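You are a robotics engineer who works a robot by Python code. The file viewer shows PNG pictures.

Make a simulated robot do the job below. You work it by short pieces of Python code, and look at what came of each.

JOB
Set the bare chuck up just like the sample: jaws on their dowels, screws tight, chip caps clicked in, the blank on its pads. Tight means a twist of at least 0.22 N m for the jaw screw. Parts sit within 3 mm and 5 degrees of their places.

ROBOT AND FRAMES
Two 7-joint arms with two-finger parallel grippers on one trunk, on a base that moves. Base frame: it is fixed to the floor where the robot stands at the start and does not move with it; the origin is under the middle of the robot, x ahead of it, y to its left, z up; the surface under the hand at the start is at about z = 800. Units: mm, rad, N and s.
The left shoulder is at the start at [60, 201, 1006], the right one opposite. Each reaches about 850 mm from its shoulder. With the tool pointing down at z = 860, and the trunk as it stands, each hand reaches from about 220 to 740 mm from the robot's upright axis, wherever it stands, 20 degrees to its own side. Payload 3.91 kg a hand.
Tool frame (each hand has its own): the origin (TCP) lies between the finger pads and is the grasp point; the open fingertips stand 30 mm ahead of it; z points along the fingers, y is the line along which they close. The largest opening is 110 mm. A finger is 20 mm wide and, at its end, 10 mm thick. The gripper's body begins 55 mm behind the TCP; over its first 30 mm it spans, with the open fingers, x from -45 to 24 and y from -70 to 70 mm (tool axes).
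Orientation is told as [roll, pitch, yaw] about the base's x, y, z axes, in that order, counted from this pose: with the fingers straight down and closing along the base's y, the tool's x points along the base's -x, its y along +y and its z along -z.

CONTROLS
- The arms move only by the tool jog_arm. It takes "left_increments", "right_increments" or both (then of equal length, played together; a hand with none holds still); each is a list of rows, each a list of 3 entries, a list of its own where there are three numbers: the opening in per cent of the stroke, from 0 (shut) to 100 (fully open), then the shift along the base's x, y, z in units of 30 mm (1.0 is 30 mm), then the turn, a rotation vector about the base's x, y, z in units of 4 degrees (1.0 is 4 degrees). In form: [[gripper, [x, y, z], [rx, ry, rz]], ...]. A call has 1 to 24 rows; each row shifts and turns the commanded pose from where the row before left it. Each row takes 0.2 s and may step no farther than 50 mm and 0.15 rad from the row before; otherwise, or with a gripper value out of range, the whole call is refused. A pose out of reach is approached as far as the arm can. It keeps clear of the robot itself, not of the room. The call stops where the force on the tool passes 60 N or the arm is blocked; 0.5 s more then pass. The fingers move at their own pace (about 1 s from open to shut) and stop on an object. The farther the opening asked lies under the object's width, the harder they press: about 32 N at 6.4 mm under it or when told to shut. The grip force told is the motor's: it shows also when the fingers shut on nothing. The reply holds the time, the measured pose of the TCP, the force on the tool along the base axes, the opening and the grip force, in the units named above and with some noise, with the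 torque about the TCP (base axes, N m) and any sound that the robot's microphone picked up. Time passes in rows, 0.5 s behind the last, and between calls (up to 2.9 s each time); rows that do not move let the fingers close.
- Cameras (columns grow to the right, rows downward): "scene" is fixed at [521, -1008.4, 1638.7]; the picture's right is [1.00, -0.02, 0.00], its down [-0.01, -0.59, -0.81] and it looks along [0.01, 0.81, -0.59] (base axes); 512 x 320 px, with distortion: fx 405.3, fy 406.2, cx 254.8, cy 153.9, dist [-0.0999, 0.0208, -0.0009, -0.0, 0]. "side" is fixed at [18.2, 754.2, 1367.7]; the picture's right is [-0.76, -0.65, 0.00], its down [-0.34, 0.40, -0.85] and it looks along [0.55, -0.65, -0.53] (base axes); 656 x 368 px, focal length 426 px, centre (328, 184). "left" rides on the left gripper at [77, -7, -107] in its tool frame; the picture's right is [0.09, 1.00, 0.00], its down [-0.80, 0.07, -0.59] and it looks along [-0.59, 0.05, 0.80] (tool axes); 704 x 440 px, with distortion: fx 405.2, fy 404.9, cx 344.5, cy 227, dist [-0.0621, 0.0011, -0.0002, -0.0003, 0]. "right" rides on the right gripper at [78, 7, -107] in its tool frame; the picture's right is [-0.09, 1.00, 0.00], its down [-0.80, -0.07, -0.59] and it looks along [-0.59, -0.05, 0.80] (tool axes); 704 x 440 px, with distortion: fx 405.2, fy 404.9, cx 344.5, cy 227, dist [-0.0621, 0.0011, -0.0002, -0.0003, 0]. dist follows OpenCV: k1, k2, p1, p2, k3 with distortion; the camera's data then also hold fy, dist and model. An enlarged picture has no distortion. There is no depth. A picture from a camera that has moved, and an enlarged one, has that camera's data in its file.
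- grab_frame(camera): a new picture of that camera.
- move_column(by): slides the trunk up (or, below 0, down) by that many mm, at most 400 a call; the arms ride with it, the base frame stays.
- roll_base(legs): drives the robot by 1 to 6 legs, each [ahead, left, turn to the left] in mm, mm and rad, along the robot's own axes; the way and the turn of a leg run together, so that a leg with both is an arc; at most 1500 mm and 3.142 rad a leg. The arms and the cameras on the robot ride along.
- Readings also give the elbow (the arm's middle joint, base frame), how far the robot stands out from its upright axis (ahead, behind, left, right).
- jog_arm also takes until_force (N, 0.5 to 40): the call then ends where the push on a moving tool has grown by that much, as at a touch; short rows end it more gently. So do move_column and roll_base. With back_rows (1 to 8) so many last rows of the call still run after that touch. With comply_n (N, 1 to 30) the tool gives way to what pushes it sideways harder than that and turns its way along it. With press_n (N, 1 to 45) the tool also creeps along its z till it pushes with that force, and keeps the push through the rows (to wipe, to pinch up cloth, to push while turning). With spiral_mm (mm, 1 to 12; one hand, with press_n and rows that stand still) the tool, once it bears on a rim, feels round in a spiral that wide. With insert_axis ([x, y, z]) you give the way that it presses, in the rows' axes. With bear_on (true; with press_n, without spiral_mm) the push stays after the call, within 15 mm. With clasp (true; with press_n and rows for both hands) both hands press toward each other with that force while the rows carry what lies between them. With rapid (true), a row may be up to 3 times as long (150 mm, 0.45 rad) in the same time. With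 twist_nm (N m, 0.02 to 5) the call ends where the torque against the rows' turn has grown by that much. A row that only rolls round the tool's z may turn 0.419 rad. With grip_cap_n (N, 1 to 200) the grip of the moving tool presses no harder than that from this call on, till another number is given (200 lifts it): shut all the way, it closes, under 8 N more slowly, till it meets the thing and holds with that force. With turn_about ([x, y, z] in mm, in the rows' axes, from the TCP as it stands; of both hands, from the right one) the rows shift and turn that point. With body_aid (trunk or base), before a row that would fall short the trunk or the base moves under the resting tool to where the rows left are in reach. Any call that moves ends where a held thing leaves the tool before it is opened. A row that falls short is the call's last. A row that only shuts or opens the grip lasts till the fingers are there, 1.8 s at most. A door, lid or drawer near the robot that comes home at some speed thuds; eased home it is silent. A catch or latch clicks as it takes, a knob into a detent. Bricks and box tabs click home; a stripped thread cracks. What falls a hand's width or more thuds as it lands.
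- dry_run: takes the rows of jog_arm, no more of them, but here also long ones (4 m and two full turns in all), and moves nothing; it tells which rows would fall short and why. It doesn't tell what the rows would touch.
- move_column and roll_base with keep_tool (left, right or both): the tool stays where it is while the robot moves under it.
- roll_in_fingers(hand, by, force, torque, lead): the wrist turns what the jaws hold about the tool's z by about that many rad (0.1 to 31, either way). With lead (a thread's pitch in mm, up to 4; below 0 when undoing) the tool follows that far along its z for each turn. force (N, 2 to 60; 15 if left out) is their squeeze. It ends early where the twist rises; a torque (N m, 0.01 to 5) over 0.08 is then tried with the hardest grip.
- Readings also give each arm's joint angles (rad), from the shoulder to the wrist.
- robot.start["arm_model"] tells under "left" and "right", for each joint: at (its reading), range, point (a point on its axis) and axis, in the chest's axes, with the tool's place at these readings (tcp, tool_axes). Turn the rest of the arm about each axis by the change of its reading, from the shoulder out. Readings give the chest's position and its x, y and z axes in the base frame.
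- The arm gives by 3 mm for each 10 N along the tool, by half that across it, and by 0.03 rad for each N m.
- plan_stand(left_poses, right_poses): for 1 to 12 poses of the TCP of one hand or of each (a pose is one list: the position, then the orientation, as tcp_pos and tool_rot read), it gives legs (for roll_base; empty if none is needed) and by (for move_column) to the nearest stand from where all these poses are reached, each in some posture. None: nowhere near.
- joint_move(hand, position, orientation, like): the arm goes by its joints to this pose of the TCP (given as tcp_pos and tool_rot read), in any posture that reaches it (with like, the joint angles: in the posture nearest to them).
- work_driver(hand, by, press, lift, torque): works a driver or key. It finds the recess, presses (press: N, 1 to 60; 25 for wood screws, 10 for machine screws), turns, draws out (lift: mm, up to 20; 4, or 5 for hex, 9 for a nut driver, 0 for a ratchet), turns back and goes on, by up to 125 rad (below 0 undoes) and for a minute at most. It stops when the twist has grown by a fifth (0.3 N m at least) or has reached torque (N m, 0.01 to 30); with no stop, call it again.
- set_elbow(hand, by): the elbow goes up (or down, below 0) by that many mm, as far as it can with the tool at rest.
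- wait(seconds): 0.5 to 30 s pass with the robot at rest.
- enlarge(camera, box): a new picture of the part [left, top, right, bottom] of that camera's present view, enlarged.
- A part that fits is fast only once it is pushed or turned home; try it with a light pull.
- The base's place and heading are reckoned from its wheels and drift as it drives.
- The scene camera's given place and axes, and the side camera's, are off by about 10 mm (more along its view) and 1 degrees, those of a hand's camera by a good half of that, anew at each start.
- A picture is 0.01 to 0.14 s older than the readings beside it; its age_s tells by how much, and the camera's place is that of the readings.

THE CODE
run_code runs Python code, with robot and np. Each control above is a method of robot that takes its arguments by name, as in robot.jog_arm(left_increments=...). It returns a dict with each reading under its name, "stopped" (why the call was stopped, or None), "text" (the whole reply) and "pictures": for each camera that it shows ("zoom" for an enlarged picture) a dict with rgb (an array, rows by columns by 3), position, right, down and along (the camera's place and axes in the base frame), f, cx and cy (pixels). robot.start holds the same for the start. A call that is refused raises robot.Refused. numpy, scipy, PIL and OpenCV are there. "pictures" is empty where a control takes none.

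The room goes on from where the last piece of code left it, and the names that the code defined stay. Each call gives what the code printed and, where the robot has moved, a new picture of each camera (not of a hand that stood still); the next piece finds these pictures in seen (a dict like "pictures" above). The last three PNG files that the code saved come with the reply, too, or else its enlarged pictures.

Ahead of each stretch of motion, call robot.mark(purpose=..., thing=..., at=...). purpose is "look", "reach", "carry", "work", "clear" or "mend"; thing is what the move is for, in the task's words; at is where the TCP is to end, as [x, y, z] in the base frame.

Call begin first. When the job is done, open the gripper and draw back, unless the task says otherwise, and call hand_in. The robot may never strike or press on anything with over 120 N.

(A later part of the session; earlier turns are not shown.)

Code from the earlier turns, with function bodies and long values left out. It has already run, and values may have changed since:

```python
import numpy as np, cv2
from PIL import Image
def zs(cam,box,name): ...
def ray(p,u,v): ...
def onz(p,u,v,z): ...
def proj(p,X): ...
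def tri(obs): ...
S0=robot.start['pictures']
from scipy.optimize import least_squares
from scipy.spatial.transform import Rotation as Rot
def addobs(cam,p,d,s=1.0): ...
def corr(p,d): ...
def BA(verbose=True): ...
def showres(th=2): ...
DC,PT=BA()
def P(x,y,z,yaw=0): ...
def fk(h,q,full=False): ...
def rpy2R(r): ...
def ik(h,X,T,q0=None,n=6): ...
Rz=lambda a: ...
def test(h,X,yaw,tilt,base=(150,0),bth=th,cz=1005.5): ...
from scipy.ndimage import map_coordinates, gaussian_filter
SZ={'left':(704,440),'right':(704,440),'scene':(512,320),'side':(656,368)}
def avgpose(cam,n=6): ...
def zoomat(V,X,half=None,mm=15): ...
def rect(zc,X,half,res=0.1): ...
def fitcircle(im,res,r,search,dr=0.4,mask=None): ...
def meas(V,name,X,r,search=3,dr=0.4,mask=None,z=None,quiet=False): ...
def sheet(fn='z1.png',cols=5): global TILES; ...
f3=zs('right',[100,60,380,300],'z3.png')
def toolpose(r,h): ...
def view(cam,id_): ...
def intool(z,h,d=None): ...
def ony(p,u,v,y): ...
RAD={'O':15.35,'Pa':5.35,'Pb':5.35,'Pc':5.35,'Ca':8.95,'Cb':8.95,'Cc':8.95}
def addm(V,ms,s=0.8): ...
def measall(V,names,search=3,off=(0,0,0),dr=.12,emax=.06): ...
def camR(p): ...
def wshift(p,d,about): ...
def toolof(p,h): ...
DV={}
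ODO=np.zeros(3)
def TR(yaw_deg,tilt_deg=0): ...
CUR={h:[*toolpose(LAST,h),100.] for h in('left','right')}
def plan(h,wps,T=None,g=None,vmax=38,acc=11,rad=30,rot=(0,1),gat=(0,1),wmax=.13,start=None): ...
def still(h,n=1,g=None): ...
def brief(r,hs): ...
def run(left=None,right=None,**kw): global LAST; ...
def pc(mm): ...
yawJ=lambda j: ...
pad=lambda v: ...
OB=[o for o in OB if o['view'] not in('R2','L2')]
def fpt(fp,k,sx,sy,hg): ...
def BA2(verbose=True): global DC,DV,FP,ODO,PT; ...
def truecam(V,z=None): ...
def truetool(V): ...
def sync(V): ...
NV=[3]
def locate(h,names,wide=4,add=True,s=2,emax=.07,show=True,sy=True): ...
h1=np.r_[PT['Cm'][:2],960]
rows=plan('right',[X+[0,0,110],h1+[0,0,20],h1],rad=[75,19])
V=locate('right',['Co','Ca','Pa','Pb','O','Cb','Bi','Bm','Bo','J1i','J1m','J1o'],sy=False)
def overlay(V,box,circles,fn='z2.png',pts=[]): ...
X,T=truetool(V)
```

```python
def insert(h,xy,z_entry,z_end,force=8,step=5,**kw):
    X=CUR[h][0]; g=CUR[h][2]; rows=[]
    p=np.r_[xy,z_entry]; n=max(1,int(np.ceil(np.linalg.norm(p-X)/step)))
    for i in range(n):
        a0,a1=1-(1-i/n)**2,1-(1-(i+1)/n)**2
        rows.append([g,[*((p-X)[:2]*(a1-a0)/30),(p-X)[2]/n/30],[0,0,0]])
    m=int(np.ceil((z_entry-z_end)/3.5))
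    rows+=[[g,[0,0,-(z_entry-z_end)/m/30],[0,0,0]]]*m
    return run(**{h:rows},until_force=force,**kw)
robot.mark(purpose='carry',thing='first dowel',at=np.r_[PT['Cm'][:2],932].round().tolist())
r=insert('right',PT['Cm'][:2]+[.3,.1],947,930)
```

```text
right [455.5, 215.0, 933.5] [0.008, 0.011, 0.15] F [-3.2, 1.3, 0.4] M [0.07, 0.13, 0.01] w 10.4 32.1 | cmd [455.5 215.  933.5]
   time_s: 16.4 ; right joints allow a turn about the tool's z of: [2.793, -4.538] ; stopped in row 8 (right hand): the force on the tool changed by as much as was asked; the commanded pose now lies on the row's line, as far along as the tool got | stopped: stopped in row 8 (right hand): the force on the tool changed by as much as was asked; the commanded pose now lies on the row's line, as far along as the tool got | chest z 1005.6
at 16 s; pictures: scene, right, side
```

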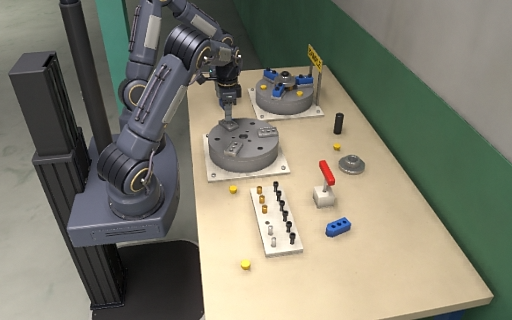

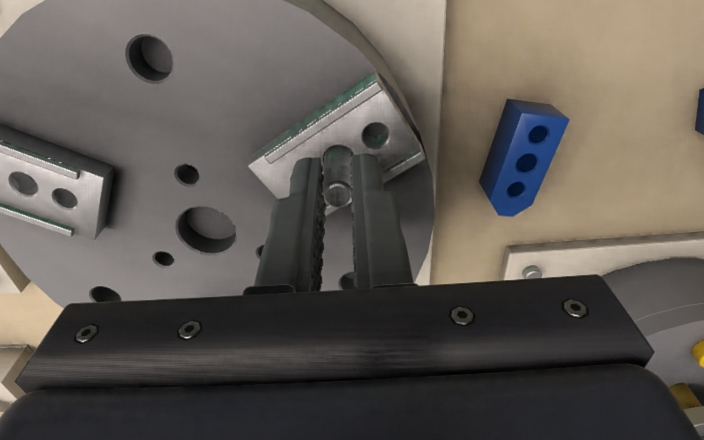

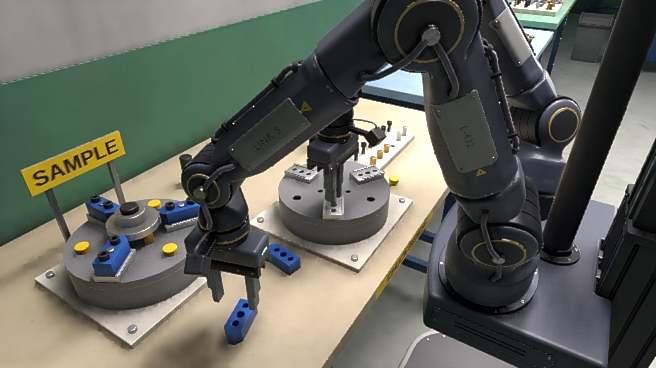

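```python
V=locate('right',['Co','Ca','Pa','Pb','Bi','Bm','J1i','J1o'],add=False)
X,T=truetool(V); print(X,X+T@[0,0,56.4],PT['Cm'])
zc=overlay(V,[270,115,420,210],[(X+T@[0,0,17.6],6,(255,0,0)),(PT['Cm'],6.96,(0,255,0))])
s2=zs('side',[310,180,360,222],'z3.png')
print(r['text'])
```

```text
R5 dv [ 0.82 -0.88  0.88] [ 0.47 -0.37 -0.39] res px {'Co': 0.8, 'Ca': 0.2, 'Pa': 0.6, 'Pb': 0.3, 'Bi': 0.3, 'Bm': 0.3, 'J1i': 0.6, 'J1o': 0.9}
sync right [0.21 0.17 0.97] [ 5.52 11.82  2.7 ]
[455.71 215.17 934.47] [455.04 215.48 878.08] [455.01 215.62 888.01]
time_s: 16.4
left_tcp_pos: [431.0, 482.6, 883.9]
left_tool_rot: [0.0, -0.006, -1.131]
left_contact_force: [0.4, -0.4, -0.2]
left_ft_torque: [-0.02, 0.01, 0.01]
left_gripper_width: 49.5
left_finger_force: 0.0
left_joint angles: [0.305, 0.309, -0.246, 1.838, -0.298, 0.843, -1.635]
left_elbow: [225.1, 367.1, 1295.8]
right_tcp_pos: [455.5, 215.0, 933.5]
right_tool_rot: [0.008, 0.011, 0.15]
right_contact_force: [-3.2, 1.3, 0.4]
right_ft_torque: [0.07, 0.13, 0.01]
right_gripper_width: 10.4
right_finger_force: 32.1
right_joint angles: [-0.768, 0.874, 0.194, 1.464, -0.384, 1.131, 1.134]
right_elbow: [379.5, -61.4, 1271.9]
right joints allow a turn about the tool's z of: [2.793, -4.538]
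trunk travel left (down, up): [-450.0, 140.0]
robot x, y, heading: [117.5, 13.2, 0.15]
stands out: [440.0, 287.0, 522.0, 297.0]
chest position: [121.1, 11.1, 1005.6]
chest axes: [[0.9888, 0.1493, -0.0013], [-0.1493, 0.9888, -0.0015], [0.0011, 0.0017, 1.0]]
stopped in row 8 (right hand): the force on the tool changed by as much as was asked; the commanded pose now lies on the row's line, as far along as the tool got
at 16 s; pictures: z1.png, z2.png, z3.png
```

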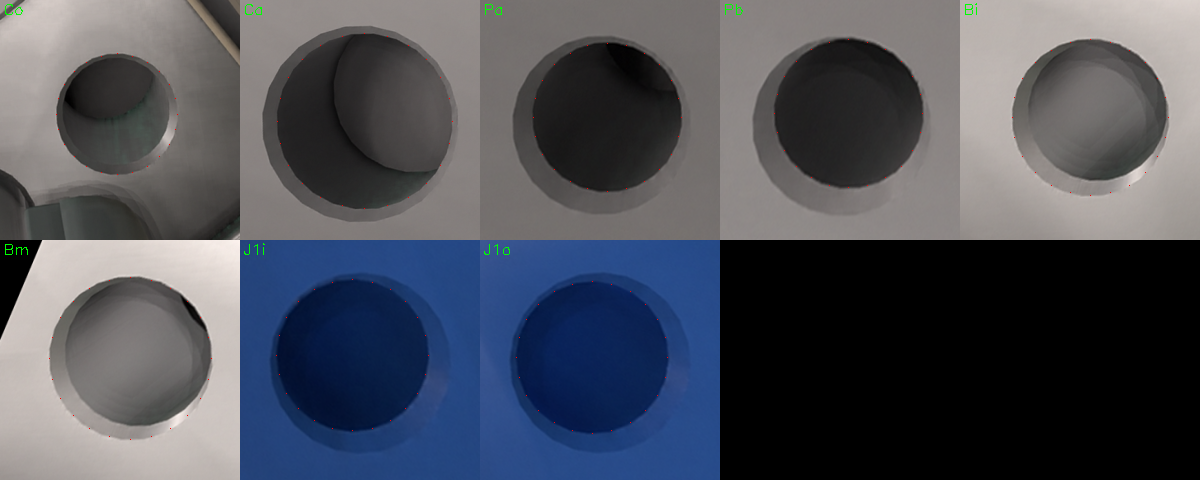

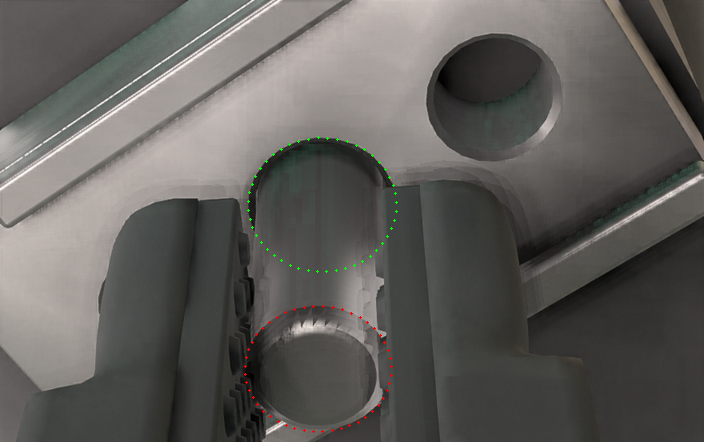

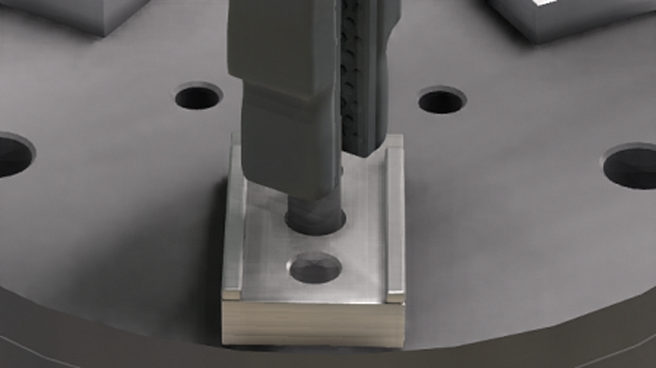

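```python
robot.mark(purpose='work',thing='first dowel',at=np.r_[PT['Cm'][:2],932].round().tolist())
r=run(right=still('right',4),press_n=12)
V=locate('right',['Co','Ca','Pa','Pb','Bi','Bm'],add=False,show=False); TILES=[]
X,T=truetool(V); print(X,X+T@[0,0,56.4],PT['Cm'])
zc=overlay(V,[270,115,420,210],[(X+T@[0,0,17.6],6,(255,0,0)),(PT['Cm'],6.96,(0,255,0))])
```

```text
right [455.7, 215.0, 933.4] [0.005, 0.014, 0.154] F [-5.48, 0.42, 9.57] M [0.0, 0.2, -0.01] w 10.4 32.4 | cmd [455.7 215.  933.4]
   time_s: 17.3 ; right joints allow a turn about the tool's z of: [2.793, -4.538] | stopped: None | chest z 1005.6
R6 dv [ 0.87 -0.96  0.82] [-0.07 -0.23 -0.22] res px {'Co': 0.2, 'Ca': 0.4, 'Pa': 0.9, 'Pb': 0.6, 'Bi': 0.3, 'Bm': 0.4}
sync right [0.2  0.21 0.89] [ 4.88 13.4   3.23]
[455.9  215.21 934.29] [455.15 215.49 877.9 ] [455.01 215.62 888.01]
at 17 s; pictures: scene, side, z2.png
```

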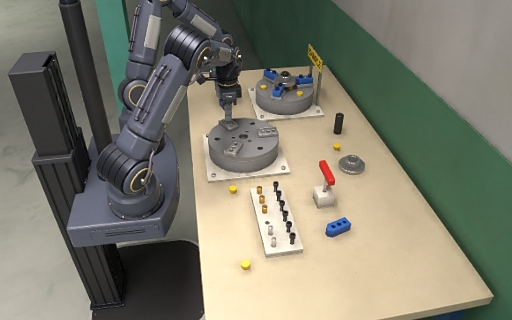

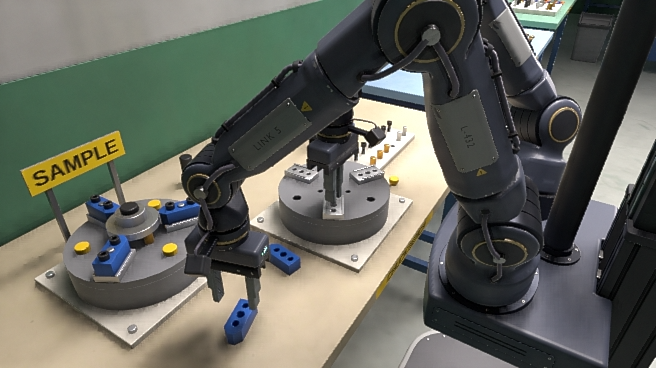

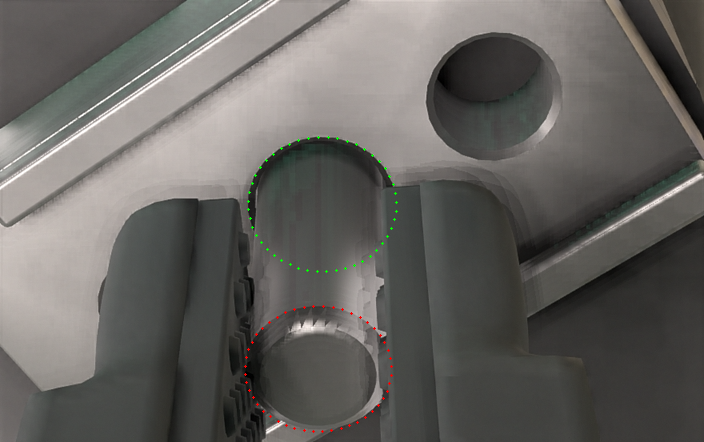

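```python
sa1=zs('side',[72,188,182,280],'z1.png'); sa2=zs('scene',[255,62,319,102],'z2.png')
```

```text
at 17 s; pictures: z1.png, z2.png
```

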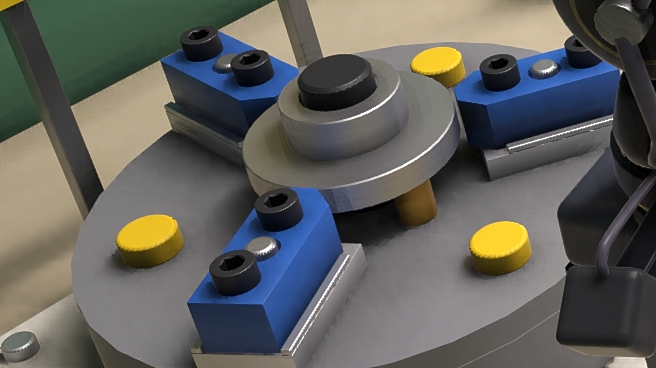

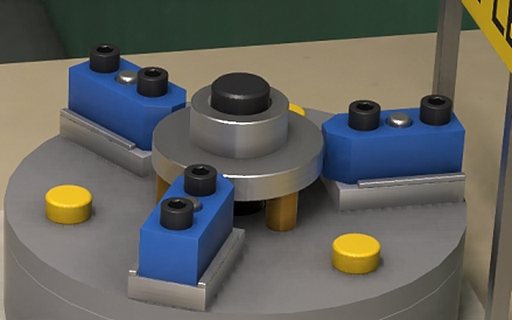

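```python
def fixed(z,cam): return corr(wshift(z,np.array([ODO[0],ODO[1],0,0,0,ODO[2]]),np.zeros(3)),DC[cam])
A_,B_=fixed(sa1,'side'),fixed(sa2,'scene')
for n,a_,b_ in [('Co',(233,264),(104,50)),('Cdowel',(262,244),(127,74)),('Ci',(277,201),(152,73)),('Ao',(200,36),(436,101)),('Adowel',(225,61),(400,117)),('Ai',(251,60),(364,106)),('Bi',(497,62),(200,172)),('pin',(335,74),(240,85)),('hub',(341,92),(239,104)),('Ca',(499,240),(68,196)),('Cb',(437,61),(356,245)),('jawCcorner',(266,304),(69,68)),('jawAcorner',(161,57),(464,129))]:
    print(n,*tri([(A_,*a_),(B_,*b_)]))
print({k:PT[k] for k in('O','Am','J1m','K1','PIN','BL','KH')})
```

```text
Co [609.65 591.   923.85] [0.2, 0.2]
Cdowel [621.28 575.47 917.25] [0.2, 0.2]
Ci [633.41 561.39 924.16] [0.3, 0.3]
Ao [777.49 525.89 924.11] [0.7, 0.7]
Adowel [759.68 524.27 916.57] [0.1, 0.1]
Ai [739.78 520.02 924.35] [0.6, 0.6]
Bi [651.52 448.14 924.3 ] [0.6, 0.6]
pin [674.64 510.09 941.01] [0.4, 0.4]
hub [674.72 509.7  930.94] [0.2, 0.2]
Ca [587.94 496.38 886.31] [0.3, 0.3]
Cb [730.02 441.12 886.46] [0.4, 0.4]
jawCcorner [591.05 590.09 913.83] [0.5, 0.5]
jawAcorner [797.22 537.5  906.15] [3.0, 3.0]
{'O': array([508.21, 149.34, 875.13]), 'Am': array([592.31, 162.45, 888.02]), 'J1m': array([479.63, 334.39, 825.36]), 'K1': array([477.04, -47.62, 817.7 ]), 'PIN': array([861.15, 282.1 , 879.02]), 'BL': array([871.27,  73.07, 834.06]), 'KH': array([749.03, -97.9 , 844.85])}
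at 17 s; pictures: none, as the robot has not moved
```

```python
for k in('D1',): OB_=None
def go_next(h,tgt,lift,T=None,g=None,open_to=None,over=50,rad=(25,45),ztr=None,**kw):
    X=CUR[h][0]; rows=[]
    if open_to is not None: rows+=still(h,1,pc(open_to)); CUR[h][2]=pc(open_to)
    top=np.r_[X[:2],X[2]+lift]; ov=np.array(tgt,float)+[0,0,over]
    if ztr is not None: ov[2]=ztr
    rows+=plan(h,[top,ov,tgt],T,g,rad=list(rad),**kw)
    return rows
tg=np.r_[PT['D2'][:2],888]
rows=go_next('right',tg,42,open_to=28,over=55,rad=(22,50))
robot.mark(purpose='reach',thing='second dowel',at=np.r_[PT['D2'][:2],862].round().tolist())
r=run(right=rows)
V=locate('right',['D3','D2','Pd3','Pd2','S3','S6'])
print(CUR['right'][0],PT['D2'])
```

```text
right [583.9, -239.0, 882.6] [0.004, 0.003, 0.152] F [0.7, -0.4, 1.4] M [-0.03, 0.02, 0.03] w 28.6 0.1 | cmd [ 583.04 -236.01  888.  ]
   time_s: 22.0 ; right joints allow a turn about the tool's z of: [4.189, -3.316] | stopped: None | chest z 1005.9
R7 dv [-1.46  0.59  3.69] [ 4.34 -0.03 -2.23] res px {'D3': 8.1, 'D2': 4.6, 'Pd3': 4.6, 'Pd2': 1.4, 'S3': 13.7, 'S6': 6.8}
sync right [ 0.91 -1.12 -1.17] [6.74 3.46 1.06]
[ 583.96 -237.13  886.83] [ 583.04 -236.01  843.99]
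at 22 s; pictures: scene, right, side, z1.png
```

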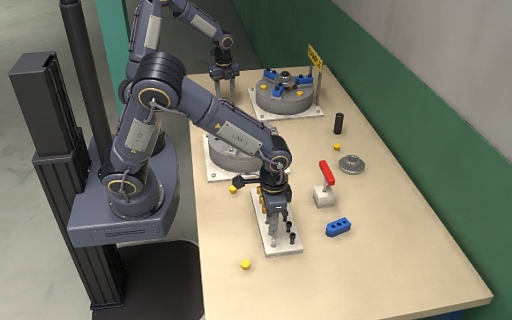

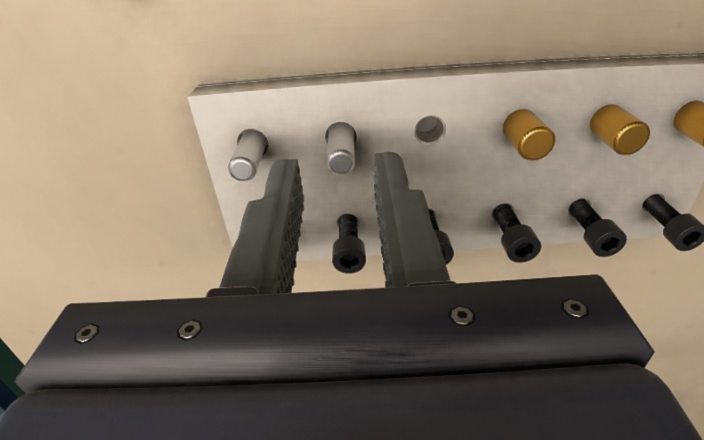

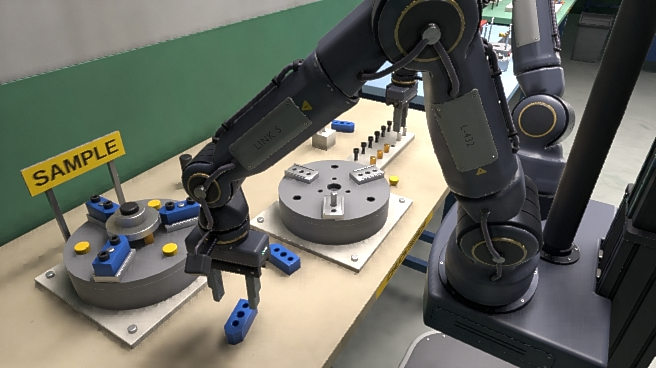

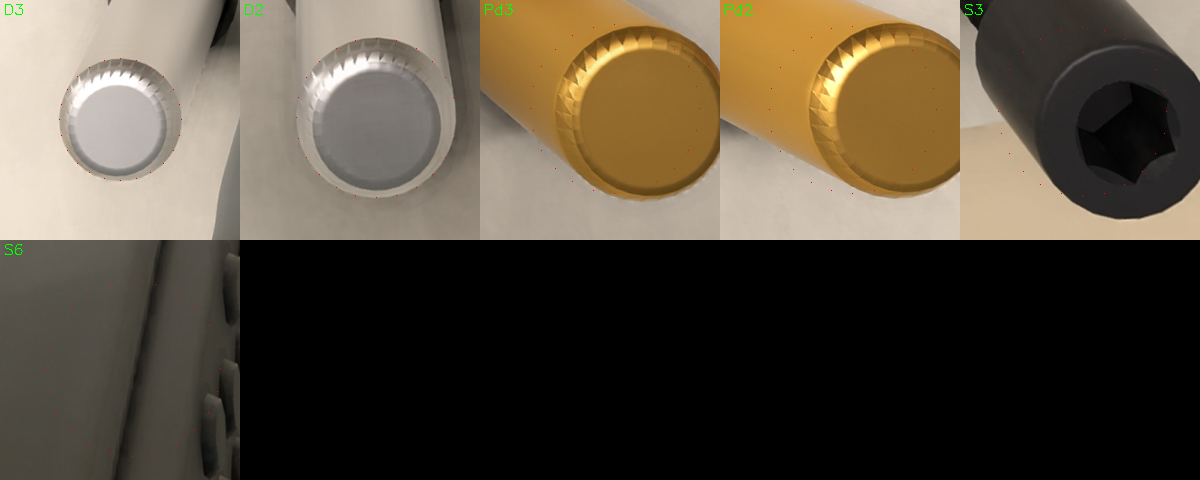

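```python
OB=[o for o in OB if o['view']!='R7']
def scoremap(im,res,r,search,step=.15):
    n=im.shape[0]; c0=(n-1)/2
    L=np.sqrt(gaussian_filter(im.astype(float),(0.2/res,0.2/res,0))+4)
    gx=np.gradient(L,axis=0); gy=np.gradient(L,axis=1)
    A=np.linspace(0,2*np.pi,48,endpoint=False); ca,sa=np.cos(A),np.sin(A)
    s=np.arange(-search,search+.01,step); DX,DY=np.meshgrid(s/res,s/res,indexing='ij')
    i=np.clip(np.round(c0+DX.ravel()[:,None]+r/res*ca).astype(int),0,n-1); j=np.clip(np.round(c0+DY.ravel()[:,None]+r/res*sa).astype(int),0,n-1)
    S=np.sqrt(np.linalg.norm(gx[i,j]*ca[:,None]+gy[i,j]*sa[:,None],axis=-1)).mean(1).reshape(DX.shape)
    return S/np.median(S),s
def sync(V,rot=True):
    h=V['cam']; X,T=truetool(V); print('sync',h,X-CUR[h][0],Rot.from_matrix(T@CUR[h][1].T).as_rotvec()*1000); CUR[h][0]=X
    if rot: CUR[h][1]=T
def locate(h,names,add=False,s=2,show=True,sy=True,W=5,extra=[]):
    V=view(h,h[0].upper()+str(NV[0])); NV[0]+=1
    X,T=toolof(V,h); Vc=corr(V,DC[h]); Z={}; SM={}
    for k in names:
        uv=proj(Vc,PT[k])[0]
        if not(8<uv[0]<696 and 8<uv[1]<330): print('  out',k); continue
        Z[k]=zoomat(V,PT[k],mm=RAD[k]+W+1); SM[k]=scoremap(rect(corr(Z[k],DC[h]),PT[k],RAD[k]+W+1,.1),.1,RAD[k],W)
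    g=np.arange(-3.6,3.61,.15); D=np.stack(np.meshgrid(g,g,g[::2],indexing='ij'),-1).reshape(-1,3); tot=-.004*(D**2).sum(1); offs={}
    for k in Z:
        v=PT[k]-Vc['position']; o=-D[:,:2]+D[:,2:]*v[:2]/v[2]; offs[k]=o
        tot=tot+map_coordinates(SM[k][0],((o+W)/.15).T,order=1,mode='nearest')
    b=tot.argmax(); ms=[]
    for k in Z:
        m=meas(V,k,PT[k]+np.r_[offs[k][b],0],RAD[k],search=.6,dr=.1,z=Z[k],quiet=True)
        m['q']=float(map_coordinates(SM[k][0],((m['C']-PT[k])[:2,None]+W)/.15,order=1,mode='nearest')[0])
        if m['e']<.07 and abs(m['r']-RAD[k])<.3 and m['q']>1.2: ms.append(m)
        else: print('  bad',k,round(m['r'],2),round(m['e'],3),round(m['q'],2))
    def f(d):
        r=[d/[1,1,1,.001,.001,.001]]
        for m in ms: r.append((proj(corr(wshift(m['z'],d,X),DC[h]),PT[m['name']])[0]-m['uv'])/s)
        return np.concatenate(r)
    o=least_squares(f,np.r_[D[b],0,0,0],x_scale=[1,1,1,.001,.001,.001],loss='soft_l1',f_scale=1.5); DV[V['id']]=o.x
    print(V['id'],'dv',o.x[:3],o.x[3:]*1000,'res,q',{m['name']:(round(float(np.hypot(*e))*s,1),round(m['q'],1)) for m,e in zip(ms,o.fun[6:].reshape(-1,2))})
    if add: addm(V,ms,s)
    if show: sheet('z1.png',cols=7)
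    else: TILES.clear()
    if sy: sync(V)
    V['ms']=ms
    return V
V=locate('right',['D3','D2','Pd3','Pd2','S3','S2','S5'])
print(CUR['right'][0],PT['D2'])
```

```text
R8 dv [ 0.4   0.62 -0.1 ] [-0.14 -0.11 -0.05] res,q {'D3': (1.1, 4.0), 'D2': (0.7, 2.6), 'Pd3': (0.6, 4.1), 'Pd2': (0.6, 4.6), 'S3': (0.7, 4.6), 'S2': (0.8, 4.6), 'S5': (2.7, 4.7)}
sync right [ 1.86  0.03 -3.78] [2.26 3.39 3.23]
[ 585.82 -237.1   883.04] [ 583.04 -236.01  843.99]
at 22 s; pictures: z1.png
```

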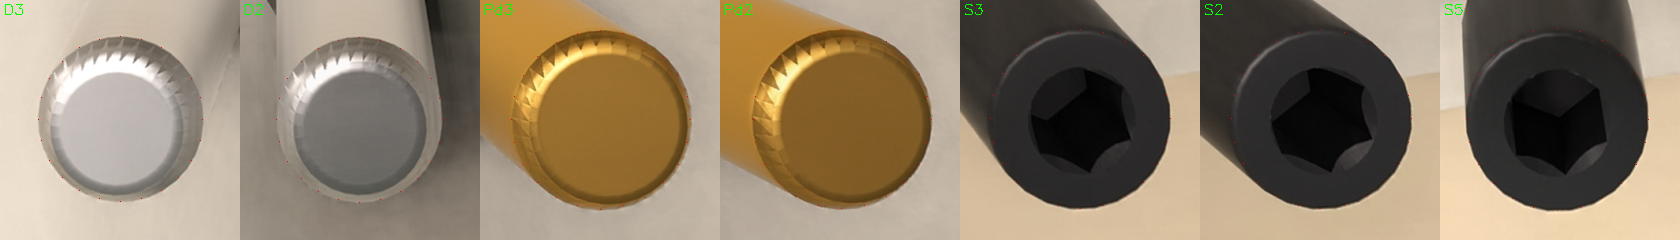

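```python
YAW=8.6
def pick(h,gp,T,wexp,thing):
    robot.mark(purpose='reach',thing=thing,at=np.round(gp).tolist())
    X=CUR[h][0]; mid=np.r_[gp[:2],gp[2]+.65*(X[2]-gp[2])]
    r=run(**{h:plan(h,[mid,gp],T,vmax=14,acc=7,rad=6,rot=(0,.6))+still(h,1,0)})
    assert not r['stopped'] and wexp-3.6<r[h+'_gripper_width']<wexp+1, 'grip'
    return r
def carry(h,tgt,ztr,thing,T=None,rad=(70,19),zend=None,**kw):
    X=CUR[h][0]
    robot.mark(purpose='carry',thing=thing,at=np.round(np.r_[tgt[:2],tgt[2] if zend is None else zend]).tolist())
    return run(**{h:plan(h,[np.r_[X[:2],ztr[0]],np.r_[tgt[:2],ztr[1]],tgt],T,rad=list(rad),**kw)})
pick('right',np.r_[PT['D2'][:2],861.6],TR(YAW),12,'second dowel')
r=carry('right',np.r_[PT['Am'][:2],958],(970,978),'second dowel',zend=934)
V=locate('right',['O','Pa','Pb','Pc','Cb','Cc','Ai','Bi','Ci'],add=True)
X,T=truetool(V); print(X,PT['Am'])
zc=overlay(V,[270,115,420,210],[(X+T@[0,0,17.6],6,(255,0,0)),(X+T@[0,0,57],6,(255,0,0)),(PT['Am'],6.96,(0,255,0))])
```

```text
right [583.1, -236.6, 860.2] [-0.002, -0.002, 0.144] F [0.4, 0.4, 0.4] M [-0.03, 0.01, -0.02] w 10.5 31.9 | cmd [ 583.04 -236.01  861.6 ]
   time_s: 23.8 ; right joints allow a turn about the tool's z of: [4.189, -3.491] | stopped: None | chest z 1005.9
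right [590.8, 162.3, 957.2] [-0.002, -0.002, 0.144] F [0.3, -0.1, -0.5] M [-0.02, 0.01, 0.0] w 10.5 32.0 | cmd [592.31 162.45 958.  ]
   time_s: 28.4 ; right joints allow a turn about the tool's z of: [2.967, -4.189] | stopped: None | chest z 1005.6
  out O
  out Pa
  out Pb
  out Pc
  out Bi
  out Ci
R9 dv [-1.29 -0.14  0.64] [ 0.04  0.11 -0.15] res,q {'Cb': (0.5, 4.2), 'Cc': (0.6, 3.4), 'Ai': (0.2, 4.2)}
sync right [-0.22 -0.79  0.26] [-0.18 -4.06 -5.99]
[592.09 161.66 958.26] [592.31 162.45 888.02]
at 28 s; pictures: scene, right, side, z1.png, z2.png
```

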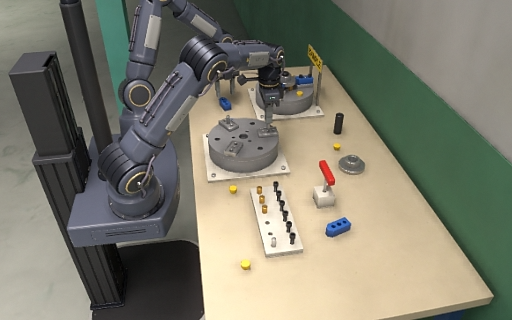

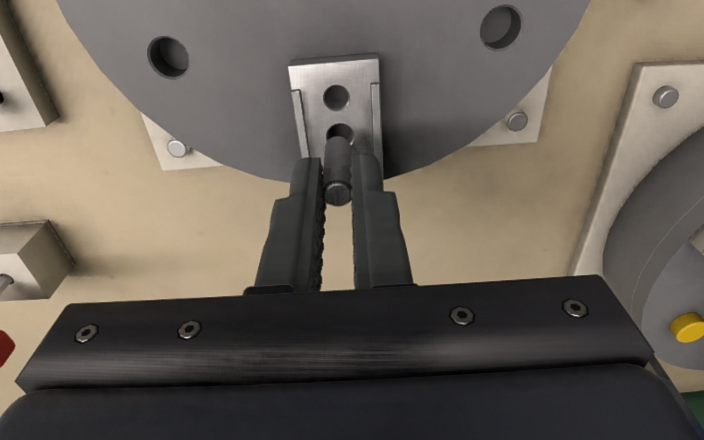

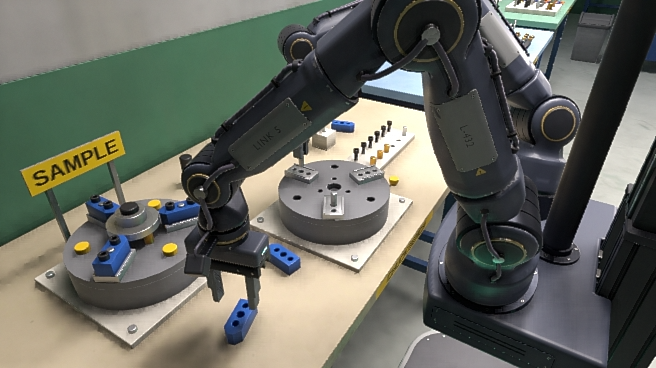

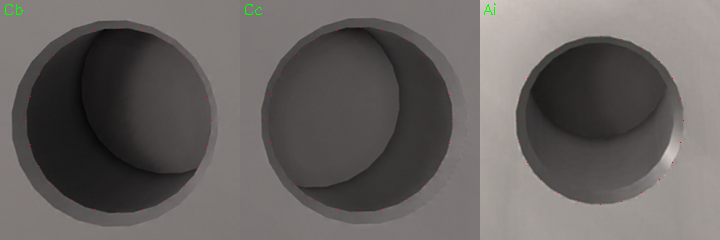

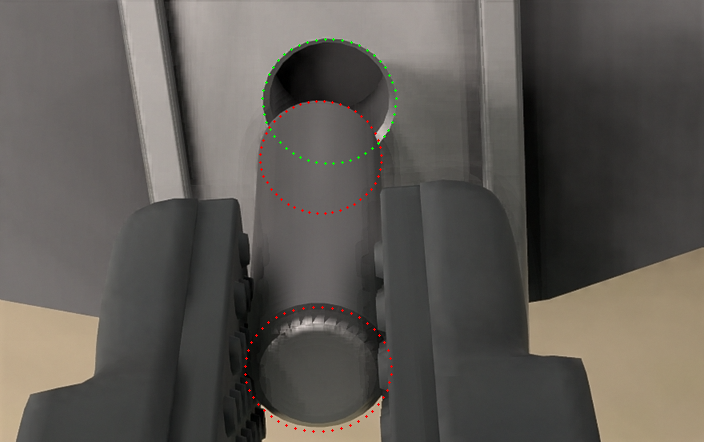

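```python
def sync(V,rot=.5):
    h=V['cam']; X,T=truetool(V); e=Rot.from_matrix(T@CUR[h][1].T).as_rotvec(); print('sync',h,X-CUR[h][0],e*1000); CUR[h][0]=X
    CUR[h][1]=Rot.from_rotvec(e*rot).as_matrix()@CUR[h][1]
tip=T@[0.1,0,50]
robot.mark(purpose='carry',thing='second dowel',at=np.r_[PT['Am'][:2],934].round().tolist())
r=insert('right',PT['Am'][:2]-tip[:2],948,931.5)
```

```text
right [591.2, 163.0, 932.5] [-0.002, -0.002, 0.144] F [-0.2, 0.2, 3.2] M [0.0, 0.02, 0.03] w 10.5 31.7 | cmd [592.21 162.48 931.5 ]
   time_s: 30.2 ; right joints allow a turn about the tool's z of: [2.967, -4.189] | stopped: None | chest z 1005.7
at 30 s; pictures: scene, right, side
```

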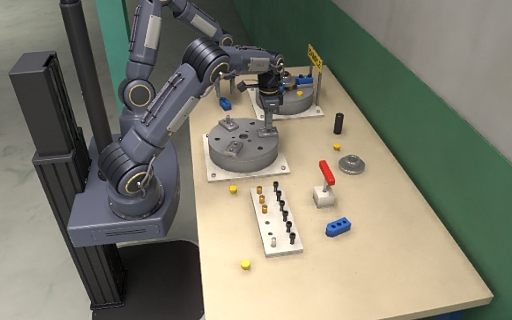

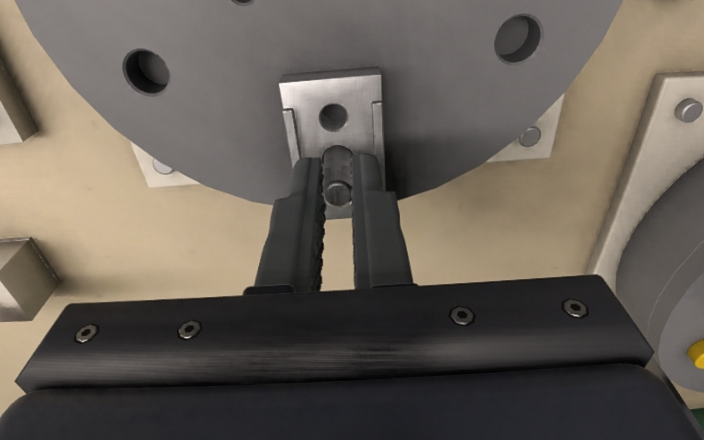

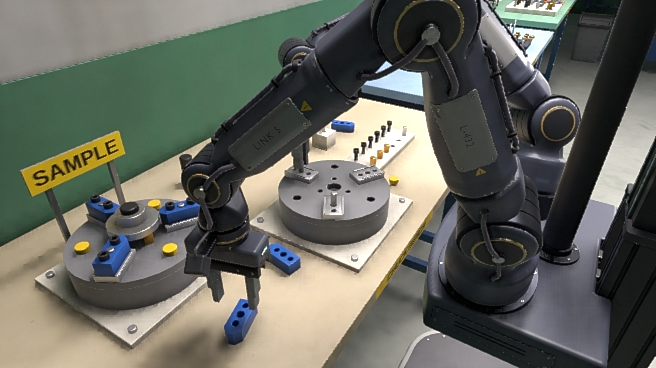

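```python
robot.mark(purpose='reach',thing='third dowel',at=np.r_[PT['D3'][:2],862].round().tolist())
r=run(right=go_next('right',np.r_[PT['D3'][:2],888],42,T=TR(YAW),open_to=28,over=55,rad=(22,50)))
V=locate('right',['D3','Pd3','Pd2','S4','S3','S6','K2'],show=False)
assert len(V['ms'])>=4
pick('right',np.r_[PT['D3'][:2],861.6],TR(YAW),12,'third dowel')
r=carry('right',np.r_[PT['Bm'][:2],958],(965,975),'third dowel',zend=934)
V=locate('right',['Bo','O','Pa','Pb','Pc','Cb','Cc','Ca','Ci','K1','Pd1','Pd2'],add=True)
X,T=truetool(V); print(X,PT['Bm'])
zc=overlay(V,[270,115,420,210],[(X+T@[0,0,17.6],6,(255,0,0)),(X+T@[0,0,57],6,(255,0,0)),(PT['Bm'],6.96,(0,255,0))])
```

```text
right [585.9, -275.1, 886.8] [-0.005, 0.003, 0.152] F [0.1, -0.5, -0.3] M [0.02, -0.04, -0.02] w 28.4 0.2 | cmd [ 589.44 -277.36  888.  ]
   time_s: 35.8 ; right joints allow a turn about the tool's z of: [4.363, -3.142] | stopped: None | chest z 1005.1
  out Pd2
  out K2
R10 dv [ 0.53  0.39 -1.29] [-0.02 -0.03 -0.48] res,q {'D3': (2.8, 2.5), 'Pd3': (0.2, 4.7), 'S4': (0.5, 4.4), 'S3': (0.8, 4.3), 'S6': (1.4, 4.4)}
sync right [-2.24  1.52 -0.97] [-2.62 -1.75  4.21]
right [590.3, -277.3, 860.7] [-0.002, 0.002, 0.152] F [0.0, -0.8, -0.6] M [-0.01, -0.01, 0.01] w 10.5 32.0 | cmd [ 589.44 -277.36  861.6 ]
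   time_s: 37.7 ; right joints allow a turn about the tool's z of: [4.189, -3.316] | stopped: None | chest z 1005.1
right [478.1, 68.9, 956.0] [0.0, 0.001, 0.151] F [0.3, -0.7, 0.5] M [-0.03, -0.01, -0.01] w 10.3 32.4 | cmd [477.51  70.1  958.  ]
   time_s: 42.1 ; right joints allow a turn about the tool's z of: [3.316, -4.538] | stopped: None | chest z 1005.2
R11 dv [-1.07 -0.21  1.04] [0.03 0.17 0.21] res,q {'Bo': (1.3, 4.2), 'O': (0.3, 3.1), 'Pa': (0.3, 4.5), 'Pb': (0.6, 4.9), 'Pc': (0.7, 5.9), 'Cb': (1.0, 3.2), 'Cc': (0.4, 5.4), 'Ca': (4.7, 3.3), 'Ci': (1.0, 3.8), 'K1': (1.0, 3.2), 'Pd1': (0.5, 4.2), 'Pd2': (0.8, 4.2)}
sync right [ 1.36 -1.34 -1.2 ] [0.56 0.75 2.  ]
[478.87  68.76 956.8 ] [477.51  70.1  888.01]
at 42 s; pictures: scene, right, side, z1.png, z2.png
```

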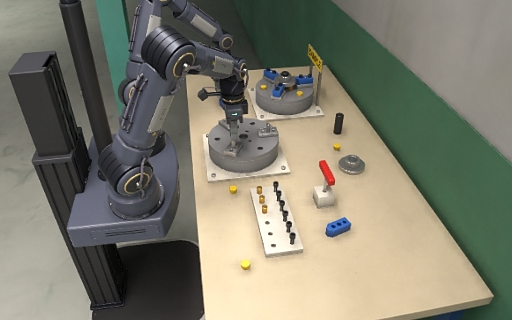

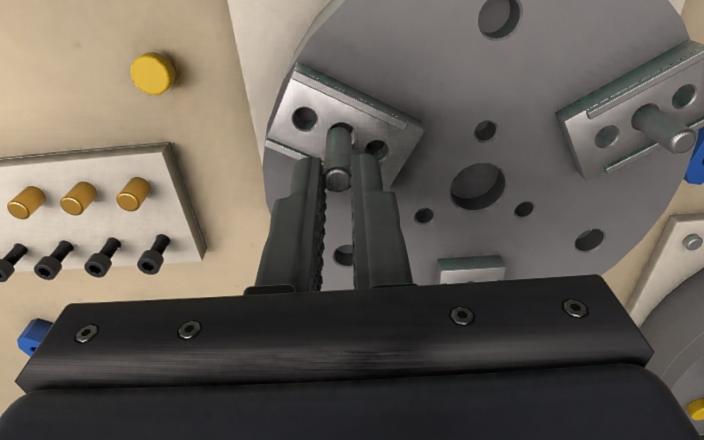

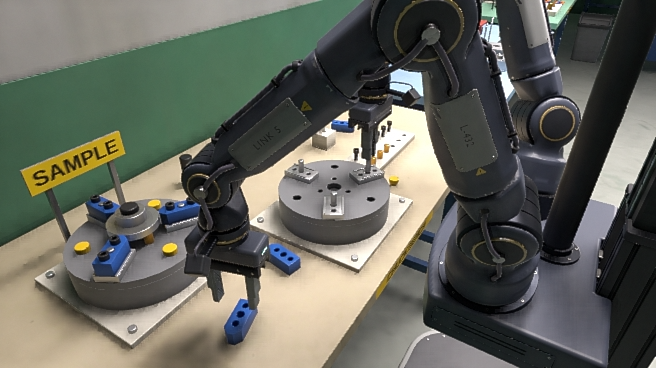

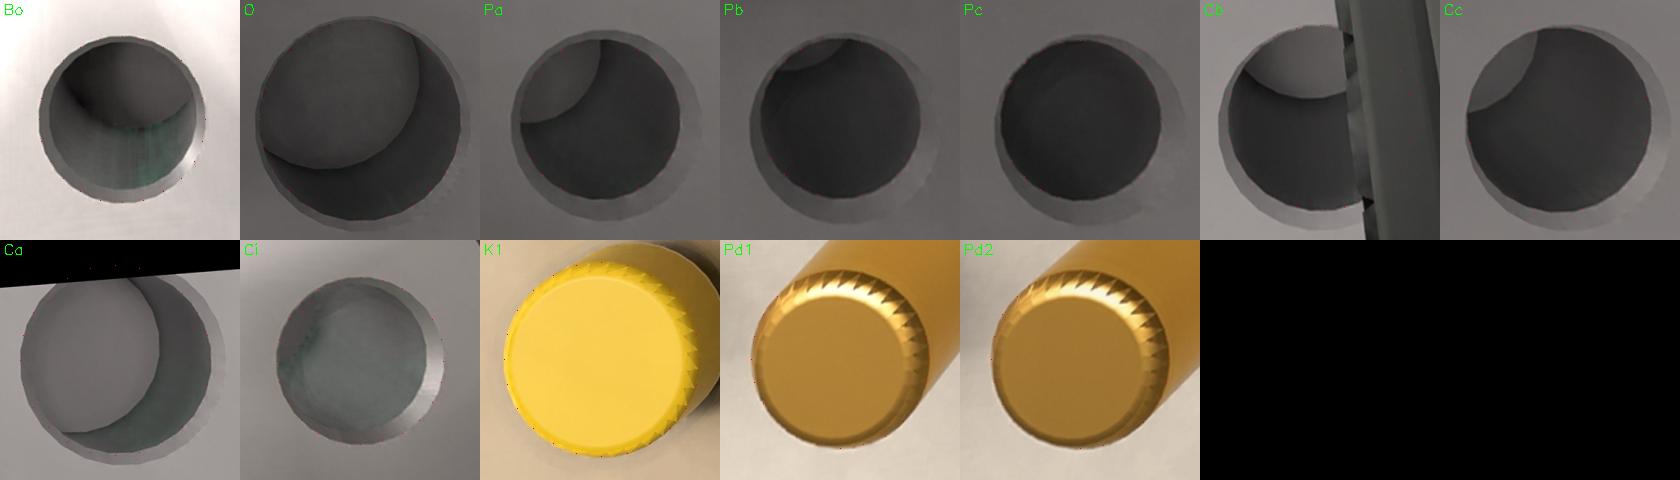

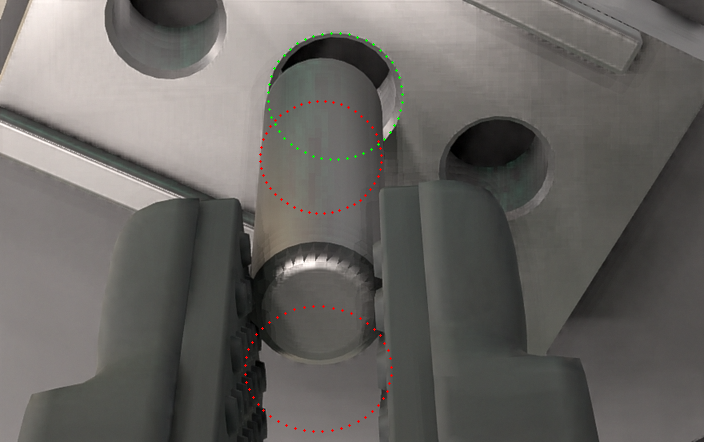

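```python
OB=[o for o in OB if not(o['view']=='R11' and o['name']=='Ca')]
def overlay_fixed(cam,Xc,circles,fn,half=None,pts=[]):
    c=fixed(S0[cam],cam); uv=proj(c,Xc)[0]; W,H=SZ[cam]; h=H/12 if half is None else half; w=h*W/H
    z=robot.enlarge(camera=cam,box=[int(uv[0]-w),int(uv[1]-h),int(uv[0]+w),int(uv[1]+h)])['pictures']['zoom']; zc=fixed(z,cam)
    im=cv2.resize(z['rgb'],None,fx=2,fy=2,interpolation=cv2.INTER_CUBIC)
    for C,r_,col in circles:
        A=np.linspace(0,2*np.pi,24,endpoint=False)
        for u,v in proj(zc,np.array(C)+r_*np.stack([np.cos(A),np.sin(A),0*A],1)): cv2.circle(im,(int(round(2*u+.5)),int(round(2*v+.5))),1,col,-1)
    for X_ in pts:
        u,v=proj(zc,X_)[0]; cv2.drawMarker(im,(int(round(2*u+.5)),int(round(2*v+.5))),(255,255,0),0,8,1)
    Image.fromarray(im).save(fn); return zc
cs_=[(X+T@[0,0,57],6,(255,0,0)),(PT['Bm'],6.96,(0,255,0))]
overlay_fixed('side',PT['Bm']+[0,0,15],cs_,'z1.png'); overlay_fixed('scene',PT['Bm']+[0,0,15],cs_,'z2.png')
```

```text
at 42 s; pictures: z1.png, z2.png
```

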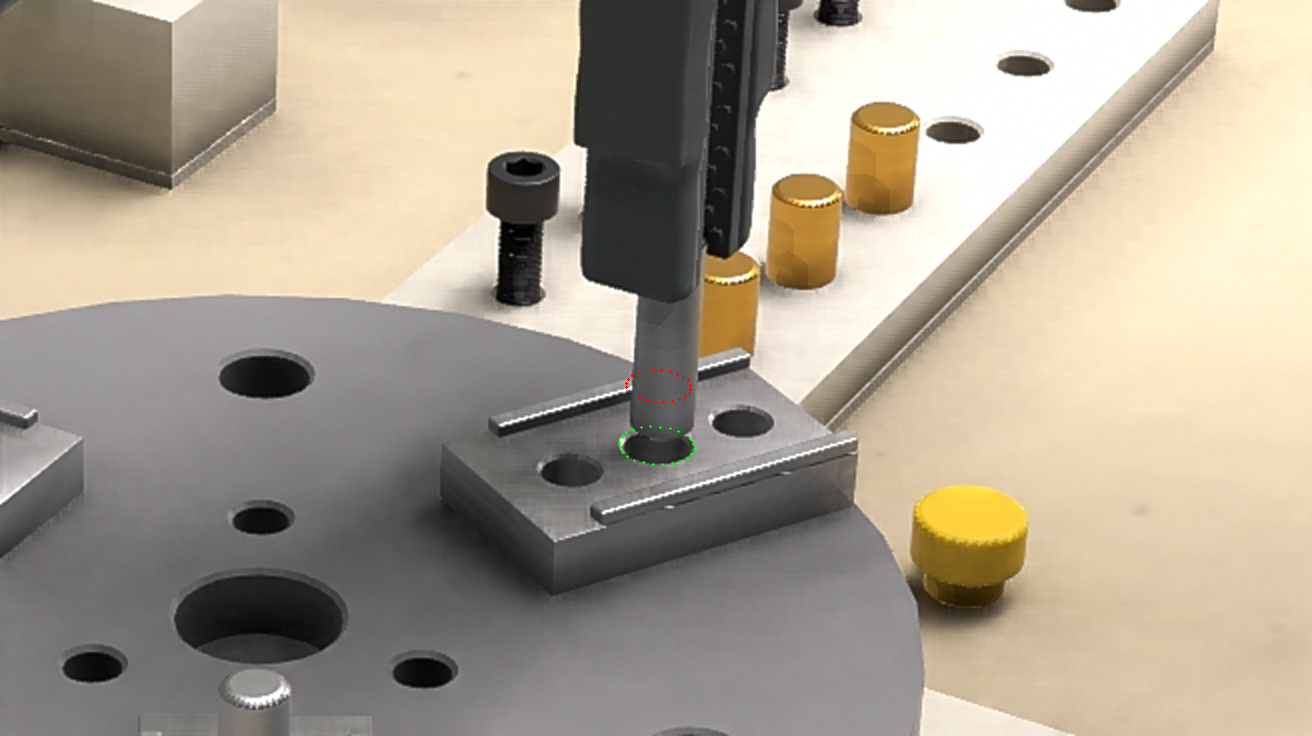

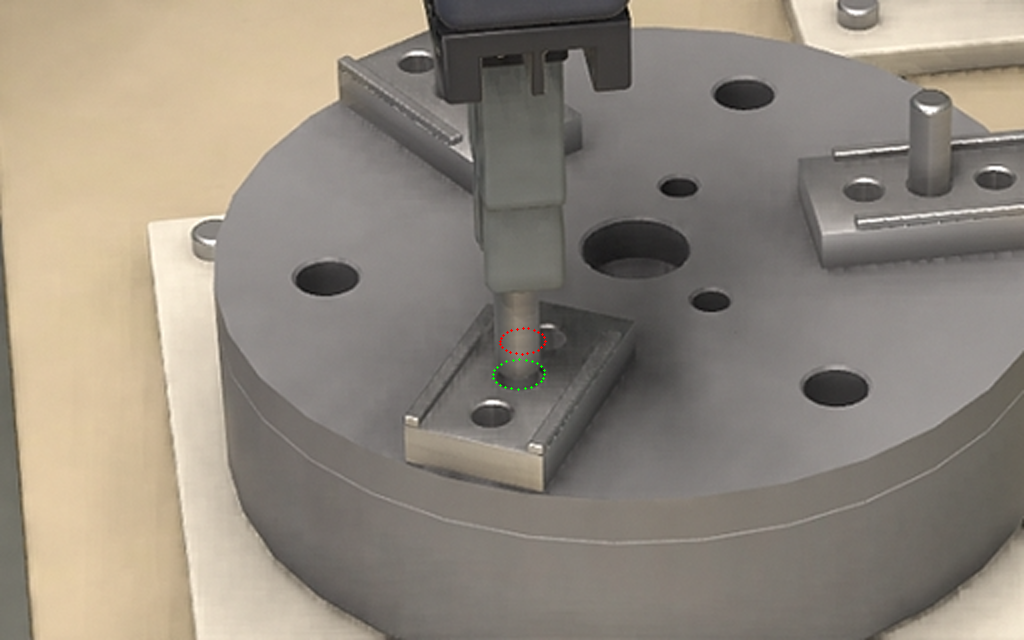

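```python
def inhand(V,zc,uv,zt):
    X,T=truetool(V); o,d=ray(zc,*uv); o=T.T@(o-X); d=T.T@d; return o+d*(zt-o[2])/d[2]
print([inhand(V,zc,(325,113),57+s) for s in(6,7,8)],[inhand(V,zc,(318,303),17.6+s) for s in(6,7,8)])
tip=T@inhand(V,zc,(325,113),64.2); print(X+tip,PT['Bm'])
robot.mark(purpose='carry',thing='third dowel',at=np.r_[PT['Bm'][:2],941].round().tolist())
r=insert('right',PT['Bm'][:2]-tip[:2],955,938.5)
```

```text
[array([ 2.03,  0.58, 63.  ]), array([ 1.58,  0.54, 64.  ]), array([ 1.13,  0.5 , 65.  ])] [array([ 2.83,  0.21, 23.6 ]), array([ 2.26,  0.15, 24.6 ]), array([ 1.68,  0.1 , 25.6 ])]
[477.27  69.09 892.6 ] [477.51  70.1  888.01]
right [479.5, 70.1, 941.5] [0.0, 0.003, 0.151] F [-0.2, 0.4, 1.5] M [0.02, -0.02, 0.04] w 10.3 31.8 | cmd [479.5  70.1 941.5]
   time_s: 44.2 ; right joints allow a turn about the tool's z of: [3.316, -4.538] ; stopped in row 6 (right hand): the force on the tool changed by as much as was asked; the commanded pose now lies on the row's line, as far along as the tool got | stopped: stopped in row 6 (right hand): the force on the tool changed by as much as was asked; the commanded pose now lies on the row's line, as far along as the tool got | chest z 1005.2
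at 44 s; pictures: scene, right, side
```

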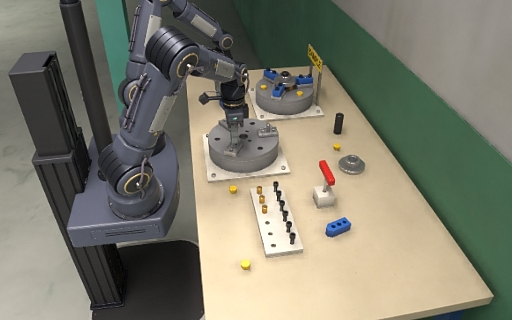

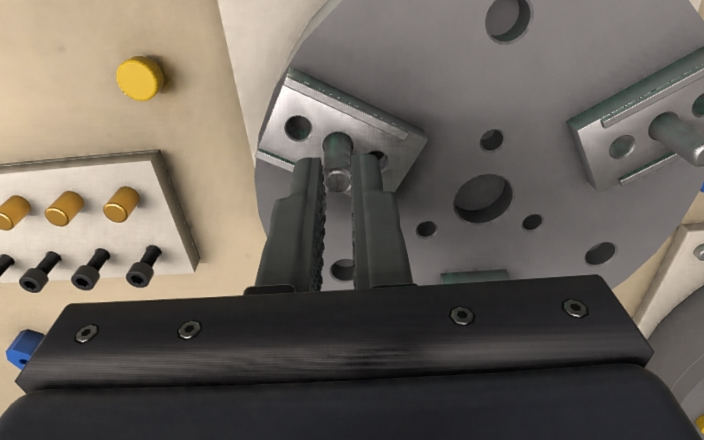

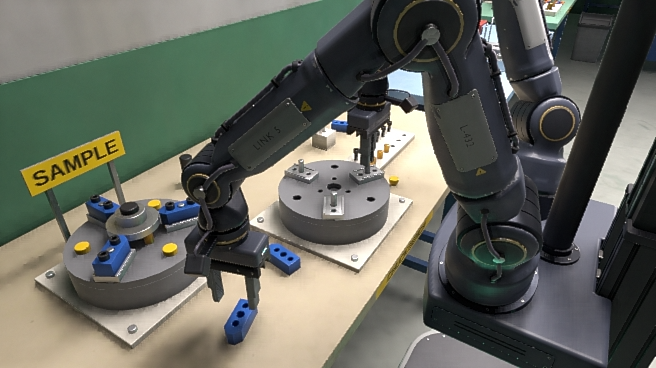

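```python
BA2(False)
k1=zs('scene',[296,152,376,242],'z1.png')
k2=zs('side',[300,92,372,152],'z2.png')
Image.fromarray(f3['rgb']).save('z3.png')
print({k:PT[k] for k in('J3i','J3o','KH','Am','Bm','Cm','J2m','J1m')})
```

```text
{'J3i': array([ 757.3 , -220.09,  825.16]), 'J3o': array([ 791.57, -203.72,  825.15]), 'KH': array([749.39, -97.96, 844.66]), 'Am': array([592.63, 162.5 , 887.83]), 'Bm': array([477.81,  70.16, 887.82]), 'Cm': array([455.32, 215.68, 887.82]), 'J2m': array([429.64, 481.07, 825.16]), 'J1m': array([479.94, 334.47, 825.15])}
at 44 s; pictures: z1.png, z2.png, z3.png
```

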